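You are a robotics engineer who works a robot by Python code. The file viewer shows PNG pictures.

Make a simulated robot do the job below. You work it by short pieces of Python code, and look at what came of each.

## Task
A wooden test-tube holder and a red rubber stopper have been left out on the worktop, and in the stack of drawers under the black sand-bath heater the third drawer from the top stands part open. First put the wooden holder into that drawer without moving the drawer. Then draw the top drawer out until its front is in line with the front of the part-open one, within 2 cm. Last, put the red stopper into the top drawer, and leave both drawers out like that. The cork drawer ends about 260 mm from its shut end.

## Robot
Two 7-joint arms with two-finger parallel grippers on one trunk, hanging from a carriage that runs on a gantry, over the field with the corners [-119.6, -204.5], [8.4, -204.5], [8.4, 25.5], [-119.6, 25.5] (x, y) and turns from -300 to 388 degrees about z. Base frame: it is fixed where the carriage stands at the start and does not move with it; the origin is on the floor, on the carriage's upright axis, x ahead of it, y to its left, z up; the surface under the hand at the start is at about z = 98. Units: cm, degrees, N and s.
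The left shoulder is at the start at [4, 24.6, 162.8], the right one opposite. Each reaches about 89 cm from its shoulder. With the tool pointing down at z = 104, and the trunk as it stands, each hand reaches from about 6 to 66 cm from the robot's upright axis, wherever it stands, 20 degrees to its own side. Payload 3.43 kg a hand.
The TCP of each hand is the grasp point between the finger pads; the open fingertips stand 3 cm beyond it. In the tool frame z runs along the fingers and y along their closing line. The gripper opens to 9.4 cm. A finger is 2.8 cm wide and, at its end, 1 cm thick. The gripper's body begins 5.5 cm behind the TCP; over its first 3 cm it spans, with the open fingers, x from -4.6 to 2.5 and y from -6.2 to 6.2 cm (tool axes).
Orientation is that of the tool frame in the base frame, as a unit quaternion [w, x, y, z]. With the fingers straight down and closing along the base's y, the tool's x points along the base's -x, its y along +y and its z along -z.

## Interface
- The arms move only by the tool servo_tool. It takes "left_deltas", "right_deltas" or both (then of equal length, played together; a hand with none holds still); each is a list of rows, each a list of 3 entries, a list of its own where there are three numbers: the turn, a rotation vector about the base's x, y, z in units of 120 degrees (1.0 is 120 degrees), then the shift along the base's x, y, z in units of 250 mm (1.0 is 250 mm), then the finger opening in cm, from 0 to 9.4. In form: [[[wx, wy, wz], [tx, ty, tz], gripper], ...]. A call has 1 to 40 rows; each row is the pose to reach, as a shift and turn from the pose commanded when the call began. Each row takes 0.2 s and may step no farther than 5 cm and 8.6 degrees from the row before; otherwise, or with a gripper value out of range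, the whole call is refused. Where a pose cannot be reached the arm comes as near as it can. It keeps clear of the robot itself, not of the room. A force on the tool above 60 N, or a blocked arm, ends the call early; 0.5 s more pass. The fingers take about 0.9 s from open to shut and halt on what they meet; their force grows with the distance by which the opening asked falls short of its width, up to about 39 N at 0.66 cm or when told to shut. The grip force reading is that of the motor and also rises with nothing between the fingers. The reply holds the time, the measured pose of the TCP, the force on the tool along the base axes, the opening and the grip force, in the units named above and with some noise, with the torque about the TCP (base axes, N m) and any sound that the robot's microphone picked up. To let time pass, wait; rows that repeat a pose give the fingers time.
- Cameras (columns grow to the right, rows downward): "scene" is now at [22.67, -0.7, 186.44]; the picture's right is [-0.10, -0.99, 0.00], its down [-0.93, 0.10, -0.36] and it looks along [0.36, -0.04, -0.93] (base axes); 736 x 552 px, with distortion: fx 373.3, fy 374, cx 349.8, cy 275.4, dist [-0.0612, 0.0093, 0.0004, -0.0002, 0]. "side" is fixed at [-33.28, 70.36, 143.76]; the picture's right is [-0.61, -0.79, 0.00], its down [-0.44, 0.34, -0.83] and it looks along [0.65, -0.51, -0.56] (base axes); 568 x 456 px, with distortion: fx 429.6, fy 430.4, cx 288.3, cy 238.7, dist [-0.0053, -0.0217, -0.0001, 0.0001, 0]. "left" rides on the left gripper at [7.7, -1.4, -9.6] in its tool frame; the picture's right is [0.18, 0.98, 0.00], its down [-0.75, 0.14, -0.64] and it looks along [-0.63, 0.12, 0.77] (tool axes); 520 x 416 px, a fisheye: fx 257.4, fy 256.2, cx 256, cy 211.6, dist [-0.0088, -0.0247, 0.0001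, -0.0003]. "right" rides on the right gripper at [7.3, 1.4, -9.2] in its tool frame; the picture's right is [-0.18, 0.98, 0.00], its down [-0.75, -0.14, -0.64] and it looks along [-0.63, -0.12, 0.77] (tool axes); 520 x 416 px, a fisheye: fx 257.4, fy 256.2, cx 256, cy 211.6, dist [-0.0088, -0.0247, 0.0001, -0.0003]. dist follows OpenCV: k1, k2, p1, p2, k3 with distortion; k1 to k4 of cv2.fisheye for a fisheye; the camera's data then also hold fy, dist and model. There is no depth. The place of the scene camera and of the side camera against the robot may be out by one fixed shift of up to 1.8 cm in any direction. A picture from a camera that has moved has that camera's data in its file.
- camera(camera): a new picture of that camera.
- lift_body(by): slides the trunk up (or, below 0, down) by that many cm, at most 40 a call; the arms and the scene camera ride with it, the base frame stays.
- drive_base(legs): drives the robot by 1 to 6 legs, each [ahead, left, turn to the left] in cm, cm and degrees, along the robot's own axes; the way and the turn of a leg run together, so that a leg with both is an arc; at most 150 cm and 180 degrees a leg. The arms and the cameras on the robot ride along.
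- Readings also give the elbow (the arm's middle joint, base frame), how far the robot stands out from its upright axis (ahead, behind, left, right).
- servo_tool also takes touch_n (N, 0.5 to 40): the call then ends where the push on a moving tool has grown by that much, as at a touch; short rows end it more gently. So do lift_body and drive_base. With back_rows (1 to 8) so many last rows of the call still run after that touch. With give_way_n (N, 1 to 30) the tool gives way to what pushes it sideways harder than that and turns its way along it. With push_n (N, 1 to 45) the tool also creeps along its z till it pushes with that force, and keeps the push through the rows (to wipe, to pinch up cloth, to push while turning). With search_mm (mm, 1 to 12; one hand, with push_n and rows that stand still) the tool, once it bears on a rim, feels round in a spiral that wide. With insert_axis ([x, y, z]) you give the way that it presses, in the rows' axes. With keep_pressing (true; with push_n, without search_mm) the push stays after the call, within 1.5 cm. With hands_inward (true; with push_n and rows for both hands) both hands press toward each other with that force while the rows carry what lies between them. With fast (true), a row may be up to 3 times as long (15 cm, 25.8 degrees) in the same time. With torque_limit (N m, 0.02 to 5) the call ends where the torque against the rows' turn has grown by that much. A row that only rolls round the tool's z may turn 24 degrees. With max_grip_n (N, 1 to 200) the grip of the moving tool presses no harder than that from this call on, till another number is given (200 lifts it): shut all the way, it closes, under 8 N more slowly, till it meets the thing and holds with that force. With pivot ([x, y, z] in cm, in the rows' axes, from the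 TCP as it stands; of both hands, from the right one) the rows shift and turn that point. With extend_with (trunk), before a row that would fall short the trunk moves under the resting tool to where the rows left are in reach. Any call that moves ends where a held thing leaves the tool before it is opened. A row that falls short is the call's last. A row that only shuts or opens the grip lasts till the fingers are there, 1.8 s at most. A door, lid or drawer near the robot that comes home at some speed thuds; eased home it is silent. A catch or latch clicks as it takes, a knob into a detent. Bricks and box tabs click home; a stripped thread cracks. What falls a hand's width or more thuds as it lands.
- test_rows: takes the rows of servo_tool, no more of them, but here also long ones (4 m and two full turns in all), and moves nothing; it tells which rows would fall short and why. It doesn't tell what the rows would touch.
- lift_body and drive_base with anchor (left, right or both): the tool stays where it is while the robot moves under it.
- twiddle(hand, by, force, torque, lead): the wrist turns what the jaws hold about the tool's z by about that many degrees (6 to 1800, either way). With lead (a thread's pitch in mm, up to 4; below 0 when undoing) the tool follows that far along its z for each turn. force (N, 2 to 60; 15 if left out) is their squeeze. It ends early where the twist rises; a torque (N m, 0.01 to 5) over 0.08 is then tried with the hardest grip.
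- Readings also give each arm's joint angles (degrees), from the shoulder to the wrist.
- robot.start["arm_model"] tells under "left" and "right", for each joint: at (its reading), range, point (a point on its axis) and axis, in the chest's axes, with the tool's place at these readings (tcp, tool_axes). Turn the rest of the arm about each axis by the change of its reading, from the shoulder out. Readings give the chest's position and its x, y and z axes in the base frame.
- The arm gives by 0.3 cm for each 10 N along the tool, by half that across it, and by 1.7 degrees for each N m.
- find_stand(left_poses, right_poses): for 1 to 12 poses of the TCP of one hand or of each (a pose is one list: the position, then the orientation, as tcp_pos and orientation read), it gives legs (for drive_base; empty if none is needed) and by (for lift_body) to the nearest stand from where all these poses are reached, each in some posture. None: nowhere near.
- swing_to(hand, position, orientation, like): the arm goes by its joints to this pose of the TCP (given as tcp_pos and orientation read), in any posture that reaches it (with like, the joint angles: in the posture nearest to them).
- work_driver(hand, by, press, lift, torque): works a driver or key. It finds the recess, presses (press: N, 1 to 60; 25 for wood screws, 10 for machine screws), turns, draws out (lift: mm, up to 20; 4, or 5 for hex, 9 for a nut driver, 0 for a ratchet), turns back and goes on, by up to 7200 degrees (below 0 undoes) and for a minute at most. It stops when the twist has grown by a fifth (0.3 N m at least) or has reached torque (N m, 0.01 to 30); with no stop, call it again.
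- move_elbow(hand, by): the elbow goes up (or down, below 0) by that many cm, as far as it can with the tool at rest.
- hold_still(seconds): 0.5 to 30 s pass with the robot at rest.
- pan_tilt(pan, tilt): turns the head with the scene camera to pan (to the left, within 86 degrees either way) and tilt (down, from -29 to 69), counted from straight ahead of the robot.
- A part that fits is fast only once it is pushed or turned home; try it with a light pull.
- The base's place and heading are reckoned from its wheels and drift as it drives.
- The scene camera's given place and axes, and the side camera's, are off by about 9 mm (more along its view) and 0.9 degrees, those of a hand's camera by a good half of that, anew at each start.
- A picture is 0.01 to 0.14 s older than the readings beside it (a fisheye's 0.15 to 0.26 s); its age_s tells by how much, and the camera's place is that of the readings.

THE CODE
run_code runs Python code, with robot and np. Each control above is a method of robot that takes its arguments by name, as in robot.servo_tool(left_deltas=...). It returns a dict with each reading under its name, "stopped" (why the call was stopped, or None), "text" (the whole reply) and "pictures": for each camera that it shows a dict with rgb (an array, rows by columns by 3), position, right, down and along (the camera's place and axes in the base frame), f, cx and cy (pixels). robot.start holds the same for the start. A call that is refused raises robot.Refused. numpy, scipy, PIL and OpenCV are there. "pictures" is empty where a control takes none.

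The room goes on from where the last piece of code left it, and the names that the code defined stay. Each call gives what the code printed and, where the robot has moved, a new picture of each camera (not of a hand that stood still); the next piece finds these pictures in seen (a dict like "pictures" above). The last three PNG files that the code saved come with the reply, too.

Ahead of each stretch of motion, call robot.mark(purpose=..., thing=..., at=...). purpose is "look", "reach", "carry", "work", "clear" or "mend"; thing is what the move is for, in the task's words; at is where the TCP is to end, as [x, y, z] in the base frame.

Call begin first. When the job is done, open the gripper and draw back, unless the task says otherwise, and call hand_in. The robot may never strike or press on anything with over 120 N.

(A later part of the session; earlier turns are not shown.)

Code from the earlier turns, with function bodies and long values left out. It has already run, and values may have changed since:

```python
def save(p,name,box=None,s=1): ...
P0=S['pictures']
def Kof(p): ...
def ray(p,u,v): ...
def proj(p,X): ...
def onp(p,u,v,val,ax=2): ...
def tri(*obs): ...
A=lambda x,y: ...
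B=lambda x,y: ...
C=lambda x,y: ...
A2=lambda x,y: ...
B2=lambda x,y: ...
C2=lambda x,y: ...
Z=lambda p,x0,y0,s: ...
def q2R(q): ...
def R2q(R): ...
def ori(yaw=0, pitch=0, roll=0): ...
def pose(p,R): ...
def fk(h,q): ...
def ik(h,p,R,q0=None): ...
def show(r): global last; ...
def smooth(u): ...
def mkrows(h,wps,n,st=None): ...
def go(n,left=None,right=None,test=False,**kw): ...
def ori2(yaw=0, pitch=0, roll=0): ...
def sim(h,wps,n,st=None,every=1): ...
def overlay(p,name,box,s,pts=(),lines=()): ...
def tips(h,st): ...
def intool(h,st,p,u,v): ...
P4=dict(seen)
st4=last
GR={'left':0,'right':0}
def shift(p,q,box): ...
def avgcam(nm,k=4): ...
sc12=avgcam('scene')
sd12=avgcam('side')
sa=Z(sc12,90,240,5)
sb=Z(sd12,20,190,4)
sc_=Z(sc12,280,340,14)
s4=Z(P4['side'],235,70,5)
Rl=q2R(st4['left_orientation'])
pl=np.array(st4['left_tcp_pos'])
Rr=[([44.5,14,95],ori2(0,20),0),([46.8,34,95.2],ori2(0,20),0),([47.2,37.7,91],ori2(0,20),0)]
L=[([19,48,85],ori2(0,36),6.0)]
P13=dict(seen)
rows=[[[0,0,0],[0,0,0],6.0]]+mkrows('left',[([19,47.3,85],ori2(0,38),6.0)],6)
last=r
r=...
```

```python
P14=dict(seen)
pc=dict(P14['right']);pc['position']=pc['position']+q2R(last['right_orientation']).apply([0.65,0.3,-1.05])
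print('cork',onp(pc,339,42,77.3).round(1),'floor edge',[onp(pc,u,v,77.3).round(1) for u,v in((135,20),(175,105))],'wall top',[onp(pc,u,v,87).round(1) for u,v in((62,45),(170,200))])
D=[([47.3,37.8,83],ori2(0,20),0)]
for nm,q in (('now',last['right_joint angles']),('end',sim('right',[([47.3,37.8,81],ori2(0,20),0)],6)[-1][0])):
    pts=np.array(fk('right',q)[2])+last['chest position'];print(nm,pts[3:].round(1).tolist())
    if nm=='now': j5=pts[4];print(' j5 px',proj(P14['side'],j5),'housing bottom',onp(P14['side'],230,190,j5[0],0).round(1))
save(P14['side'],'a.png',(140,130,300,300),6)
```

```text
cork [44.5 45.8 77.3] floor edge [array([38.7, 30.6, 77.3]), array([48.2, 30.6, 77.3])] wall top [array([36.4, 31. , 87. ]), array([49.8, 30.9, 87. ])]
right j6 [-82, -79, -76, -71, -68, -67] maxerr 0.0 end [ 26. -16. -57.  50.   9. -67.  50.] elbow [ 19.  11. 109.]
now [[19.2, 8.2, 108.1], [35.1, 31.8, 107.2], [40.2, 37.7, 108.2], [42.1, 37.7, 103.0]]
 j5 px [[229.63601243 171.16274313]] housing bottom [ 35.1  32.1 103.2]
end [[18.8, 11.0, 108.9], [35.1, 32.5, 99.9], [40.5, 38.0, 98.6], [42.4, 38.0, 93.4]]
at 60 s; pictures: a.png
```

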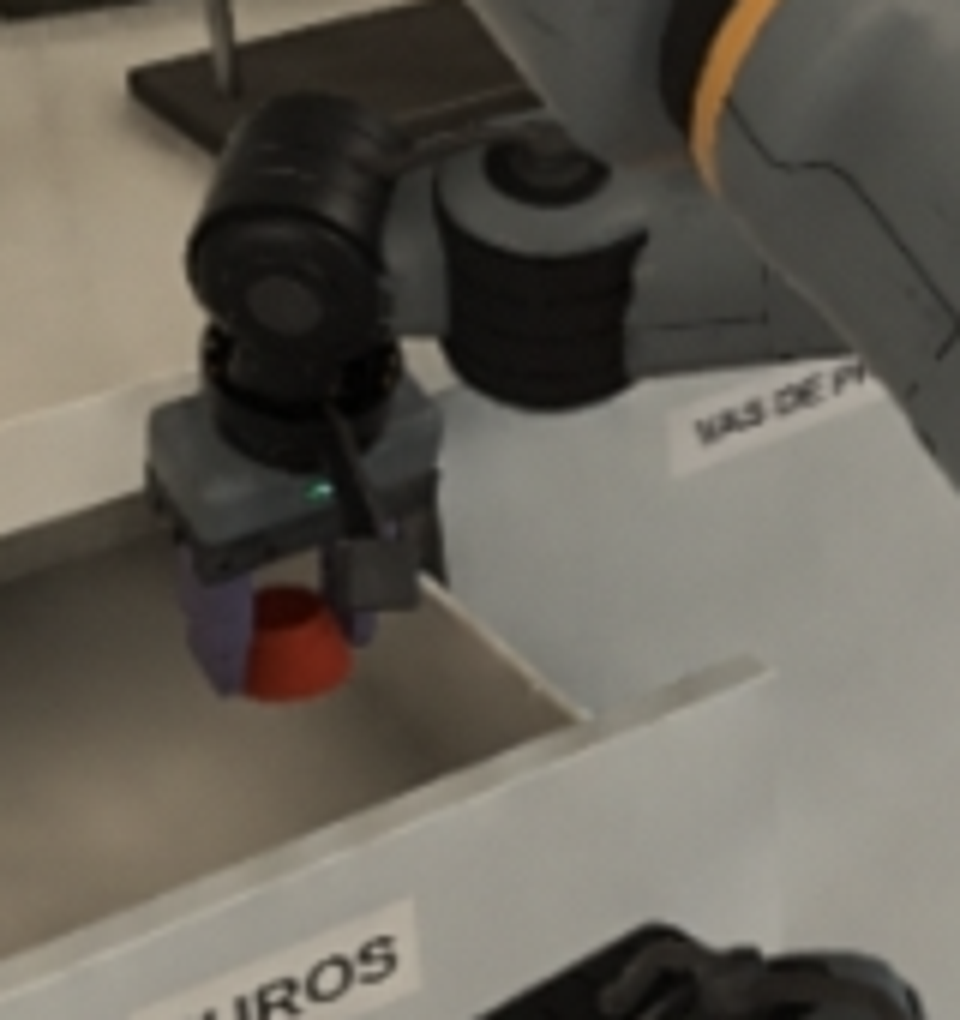

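```python
robot.mark(purpose='carry',thing='red rubber stopper',at=[47.3,38.0,81])
p0=np.array(last['right_tcp_pos']);rows=[]
for zt in (89.8,88.6,87,85.5,84.2,83.2,82.5,82.0,81.7,81.4,81.2,81.0,80.8,80.6,80.4,80.2):
    f=min(1,(p0[2]-zt)/5)
    rows.append([[0,0,0],[(47.3-p0[0])*f/25,(38.0-p0[1])*f/25,(zt-p0[2])/25],0])
r=robot.servo_tool(right_deltas=rows,touch_n=2.5);show(r)
```

```text
stopped: stopped in row 14 (right hand): the force on the tool changed by as much as was asked; the commanded pose now lies on the row's line, as far along as the tool got
  clock 65.1
  left_tcp_pos [18.99, 47.13, 84.83]
  left_orientation [0.324, -0.001, 0.946, -0.001]
  left_ft_force [-0.5, -0.2, -0.1]
  left_width 5.97
  left_grasp_force 0.1
  left_joint angles [-60.3, -4.4, -0.2, 126.4, -0.2, -28.3, -3.8]
  left_elbow [-24.29, 45.93, 117.5]
  right_tcp_pos [47.36, 38.02, 80.82]
  right_orientation [0.176, -0.001, 0.984, 0.002]
  right_ft_force [0.0, 0.2, -0.1]
  right_width 4.55
  right_grasp_force 13.8
  right_joint angles [31.4, -13.8, -62.2, 48.8, -9.0, -65.7, 70.8]
  right_elbow [21.22, 9.89, 110.18]
  robot x, y, heading [-1.22, 23.55, -0.5]
  chest position [-0.65, 23.75, 136.83]
  stands out [50.4, 30.7, 30.8, 31.6]
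  + right joints allow a turn about the tool's z of [0.0, -320.0]
  + stops so far 1
  + stopped in row 14 (right hand) the force on the tool changed by as much as was asked; the commanded pose now lies on the row's line, as far along as the tool got
at 65 s; pictures: scene, right, side
```

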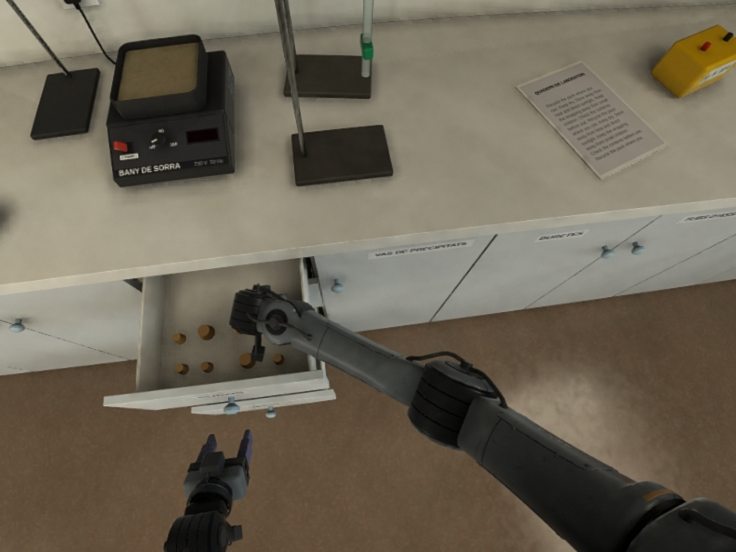

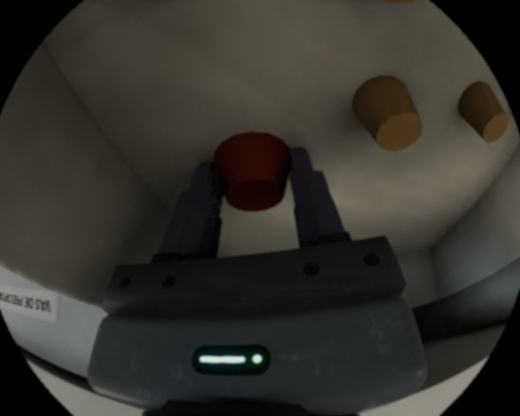

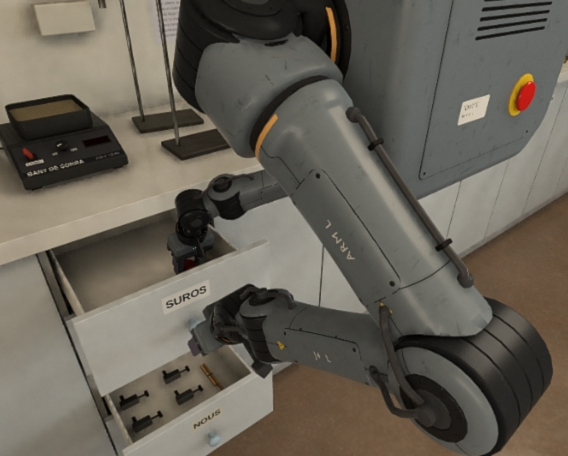

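```python
GR['right']=6.3
W=[([47.0,38.0,86.5],ori2(0,20),6.3),([46.2,36.5,93.5],ori2(0,20),6.8),([43.5,14,96],ori2(0,22),9.4)]
sim('right',W,17)
rows=[[[0,0,0],[0,0,0],6.3]]+mkrows('right',W,17)
t=robot.test_rows(right_deltas=rows)['text'];print(t)
if 'every row' in t:
    robot.mark(purpose='clear',thing='red rubber stopper',at=[43.5,14,96])
    r=robot.servo_tool(right_deltas=rows);show(r)
```

```text
right j6 [-66, -69, -72, -75, -80, -86, -89, -91, -92, -94, -95, -95, -95, -94, -94, -93, -93] maxerr 0.0 end [  3.   8. -25. 114. -24. -93.  50.] elbow [  7.  -4. 103.]
every row is in reach
stopped: None
  clock 69.6
  left_tcp_pos [18.98, 47.11, 84.81]
  left_orientation [0.324, -0.001, 0.946, -0.001]
  left_ft_force [0.0, 0.1, 0.9]
  left_width 5.97
  left_grasp_force 0.0
  left_joint angles [-60.3, -4.4, -0.2, 126.5, -0.3, -28.3, -3.8]
  left_elbow [-24.29, 45.93, 117.5]
  right_tcp_pos [43.53, 14.17, 96.03]
  right_orientation [0.188, 0.0, 0.982, -0.001]
  right_ft_force [0.6, 0.0, -0.1]
  right_width 9.23
  right_grasp_force 0.0
  right_joint angles [2.9, 7.4, -25.1, 113.5, -22.1, -93.7, 47.9]
  right_elbow [7.54, -3.75, 103.29]
  robot x, y, heading [-1.22, 23.55, -0.5]
  chest position [-0.66, 23.75, 136.81]
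  stands out [46.8, 30.7, 30.8, 34.3]
  + right joints allow a turn about the tool's z of [180.0, -250.0]
  + stops so far 1
at 70 s; pictures: scene, right, side
```

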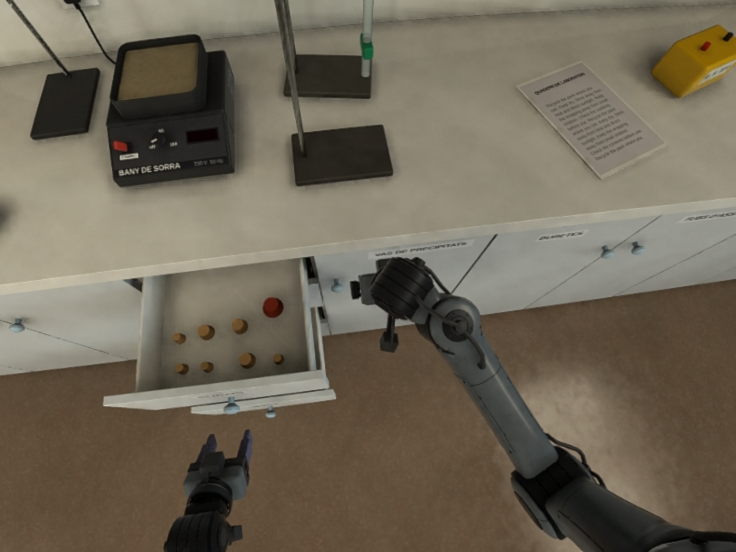

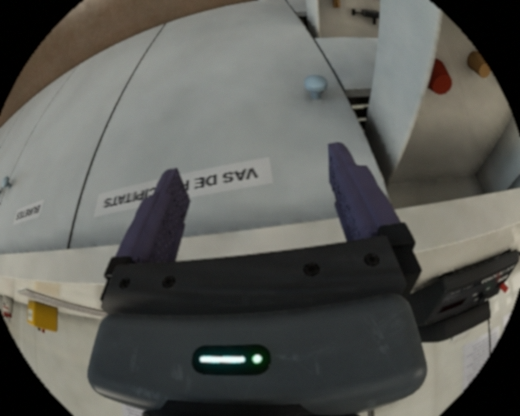

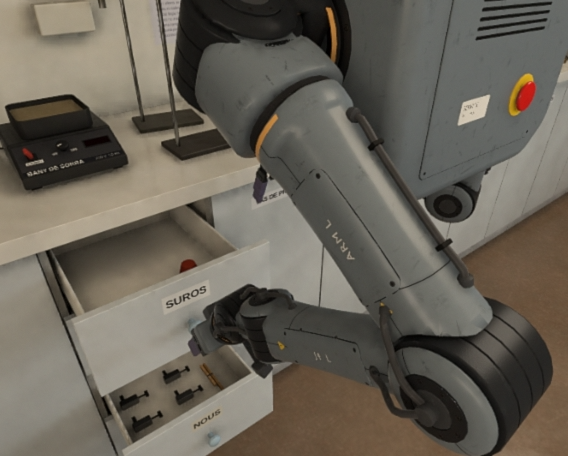

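```python
W=[([10.5,56,81],ori2(0,12),9.4)]
sim('left',W,8)
t=robot.test_rows(left_deltas=mkrows('left',W,8))['text'];print(t)
if 'every row' in t:
    robot.mark(purpose='clear',thing='top drawer',at=[10.5,56,81])
    r=go(8,left=W)
scF=avgcam('scene');sdF=avgcam('side')
save(scF,'a.png',(90,240,350,430),5)
save(sdF,'b.png',(20,190,290,456),4)
save(scF,'c.png',(280,340,350,420),14)
print('drawer 3 shift px',shift(P0['side'],sdF,(175,400,245,456)),'top since release',shift(P13['side'],sdF,(60,270,190,330)))
```

```text
left j6 [-29, -32, -36, -40, -44, -47, -49, -49] maxerr 0.0 end [-60.   6.  16. 124. -26. -49.  22.] elbow [-25.  53. 118.]
every row is in reach
stopped: None
  clock 71.5
  left_tcp_pos [10.45, 56.01, 81.01]
  left_orientation [0.104, -0.001, 0.995, 0.001]
  left_ft_force [0.7, -0.7, -0.5]
  left_width 9.24
  left_grasp_force 0.0
  left_joint angles [-60.5, 7.2, 14.9, 124.3, -25.2, -49.6, 22.5]
  left_elbow [-24.43, 53.75, 117.86]
  right_tcp_pos [43.56, 14.2, 96.07]
  right_orientation [0.188, 0.001, 0.982, -0.001]
  right_ft_force [-0.1, -0.3, -0.1]
  right_width 9.23
  right_grasp_force 0.2
  right_joint angles [3.0, 7.5, -25.3, 113.5, -22.1, -93.7, 48.0]
  right_elbow [7.79, -4.04, 103.21]
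  robot x, y, heading [-1.22, 23.55, -0.5]
  chest position [-0.65, 23.74, 136.81]
  stands out [46.9, 30.4, 39.9, 34.4]
  + left joints allow a turn about the tool's z of [240.0, -50.0]
  + stops so far 1
drawer 3 shift px ((-0.7074634829596249, 0.2884715637771791), 0.19342919367331046) top since release ((0.6709397609283911, -0.2260611900302294), 0.7031752150735737)
at 72 s; pictures: scene, left, side, a.png, b.png, c.png
```

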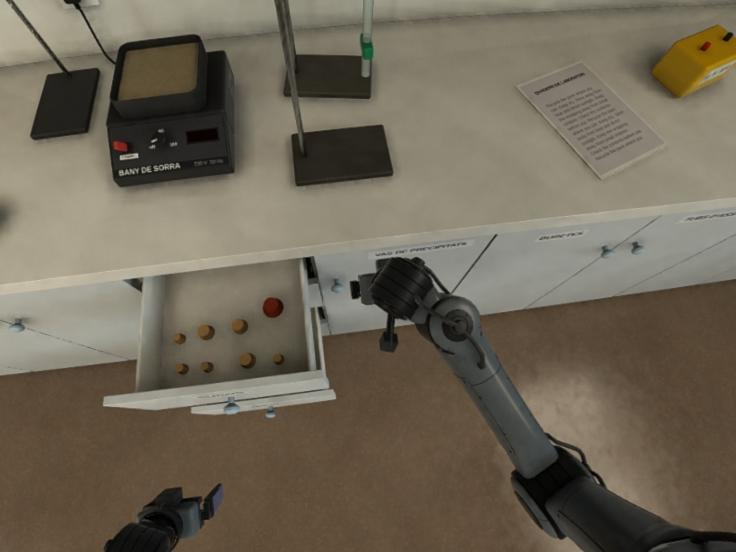

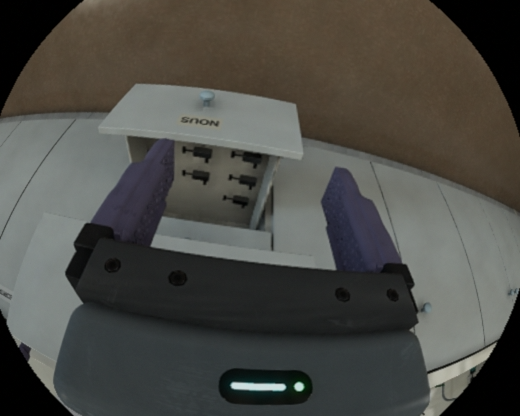

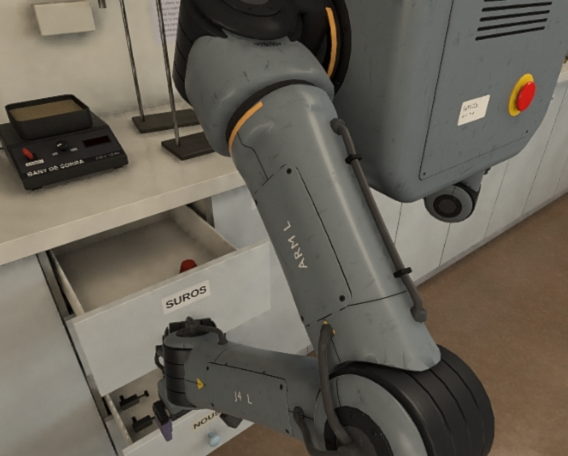

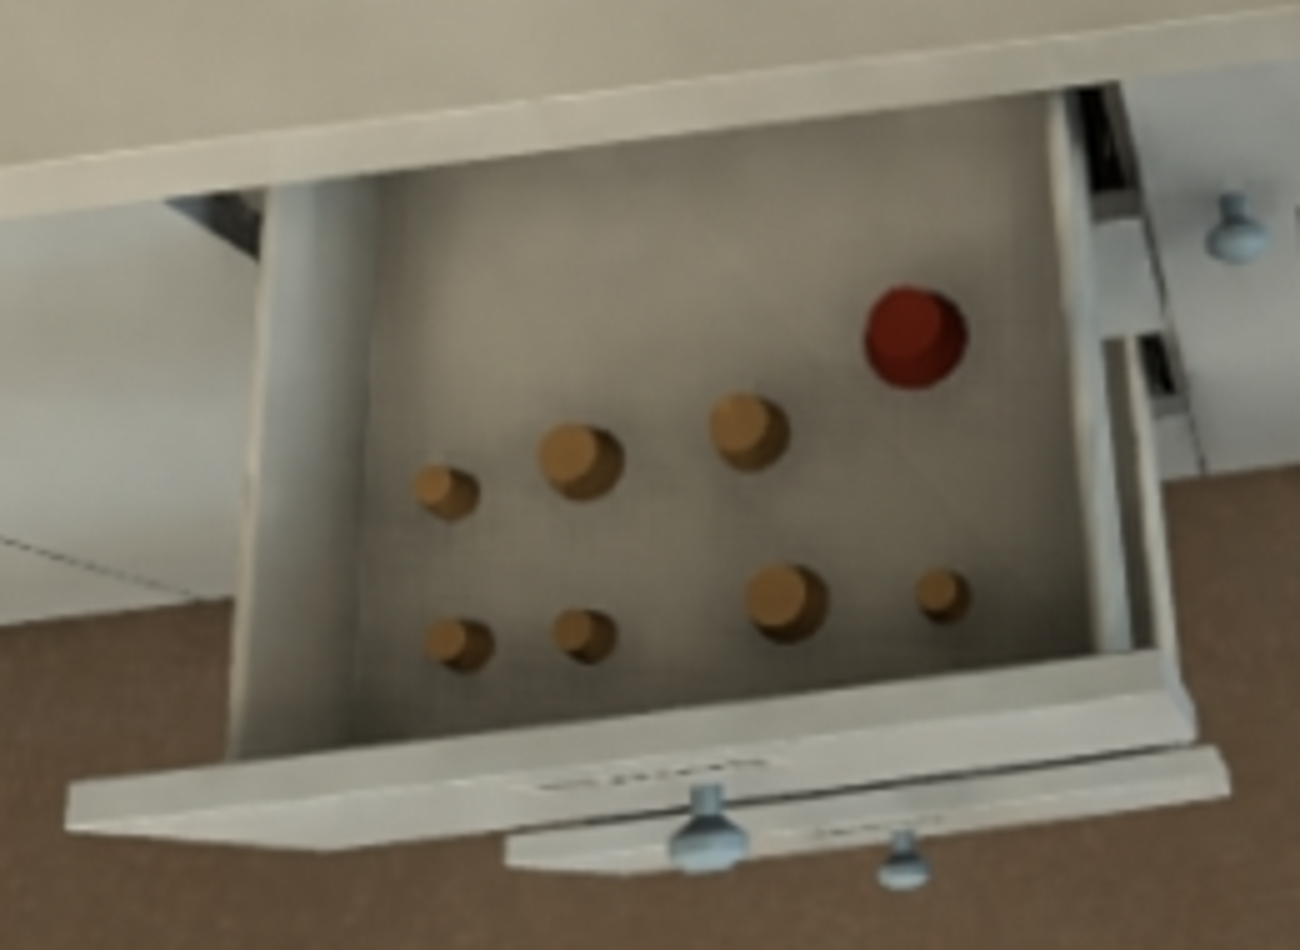

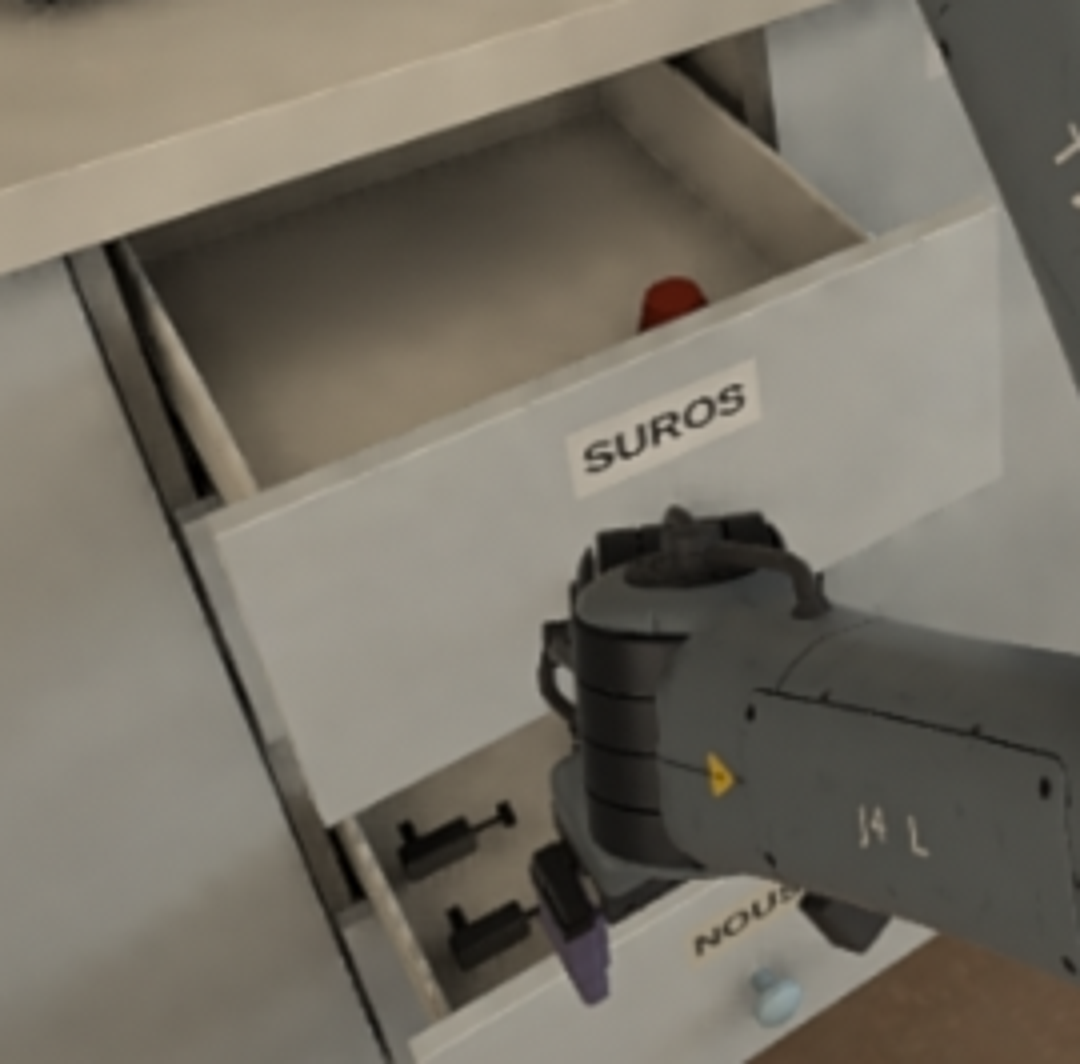

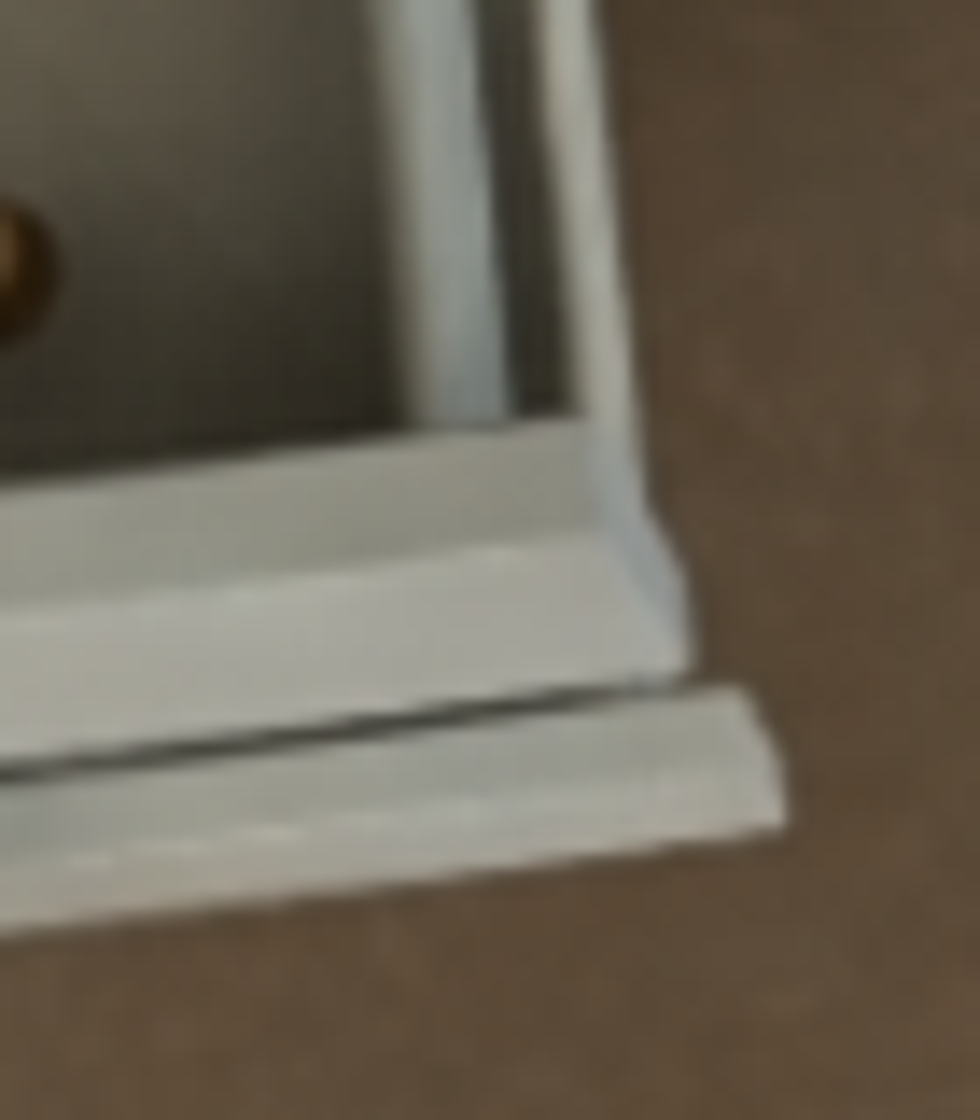

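```python
fa=Z(scF,90,240,5);fb=Z(sdF,20,190,4);fc=Z(scF,280,340,14)
print('scene R',[onp(*fc(*k),z)[0].round(2) for k,z in(((598,538),92.6),((692,673),73),((748,773),52.7),((790,825),33))])
print('scene L',[onp(*fa(*k),z)[0].round(2) for k,z in(((66,827),92.6),((330,850),73),((505,864),52.7))])
print('side L',[onp(*fb(*k),z)[0].round(2) for k,z in(((219,534),92.6),((328,826),73),((420,1060),52.7))])
print('knob 3 shift px',shift(P0['side'],sdF,(199,428,227,452)))
```

```text
scene R [np.float64(29.35), np.float64(29.22), np.float64(28.88), np.float64(28.88)]
scene L [np.float64(28.55), np.float64(28.36), np.float64(28.21)]
side L [np.float64(28.42), np.float64(28.78), np.float64(28.62)]
knob 3 shift px ((0.0755617332304439, -0.05539078341803716), 0.8455581406752268)
at 72 s; pictures: none, as the robot has not moved
```

Request:
hand_in()

```text
Handed in.
```

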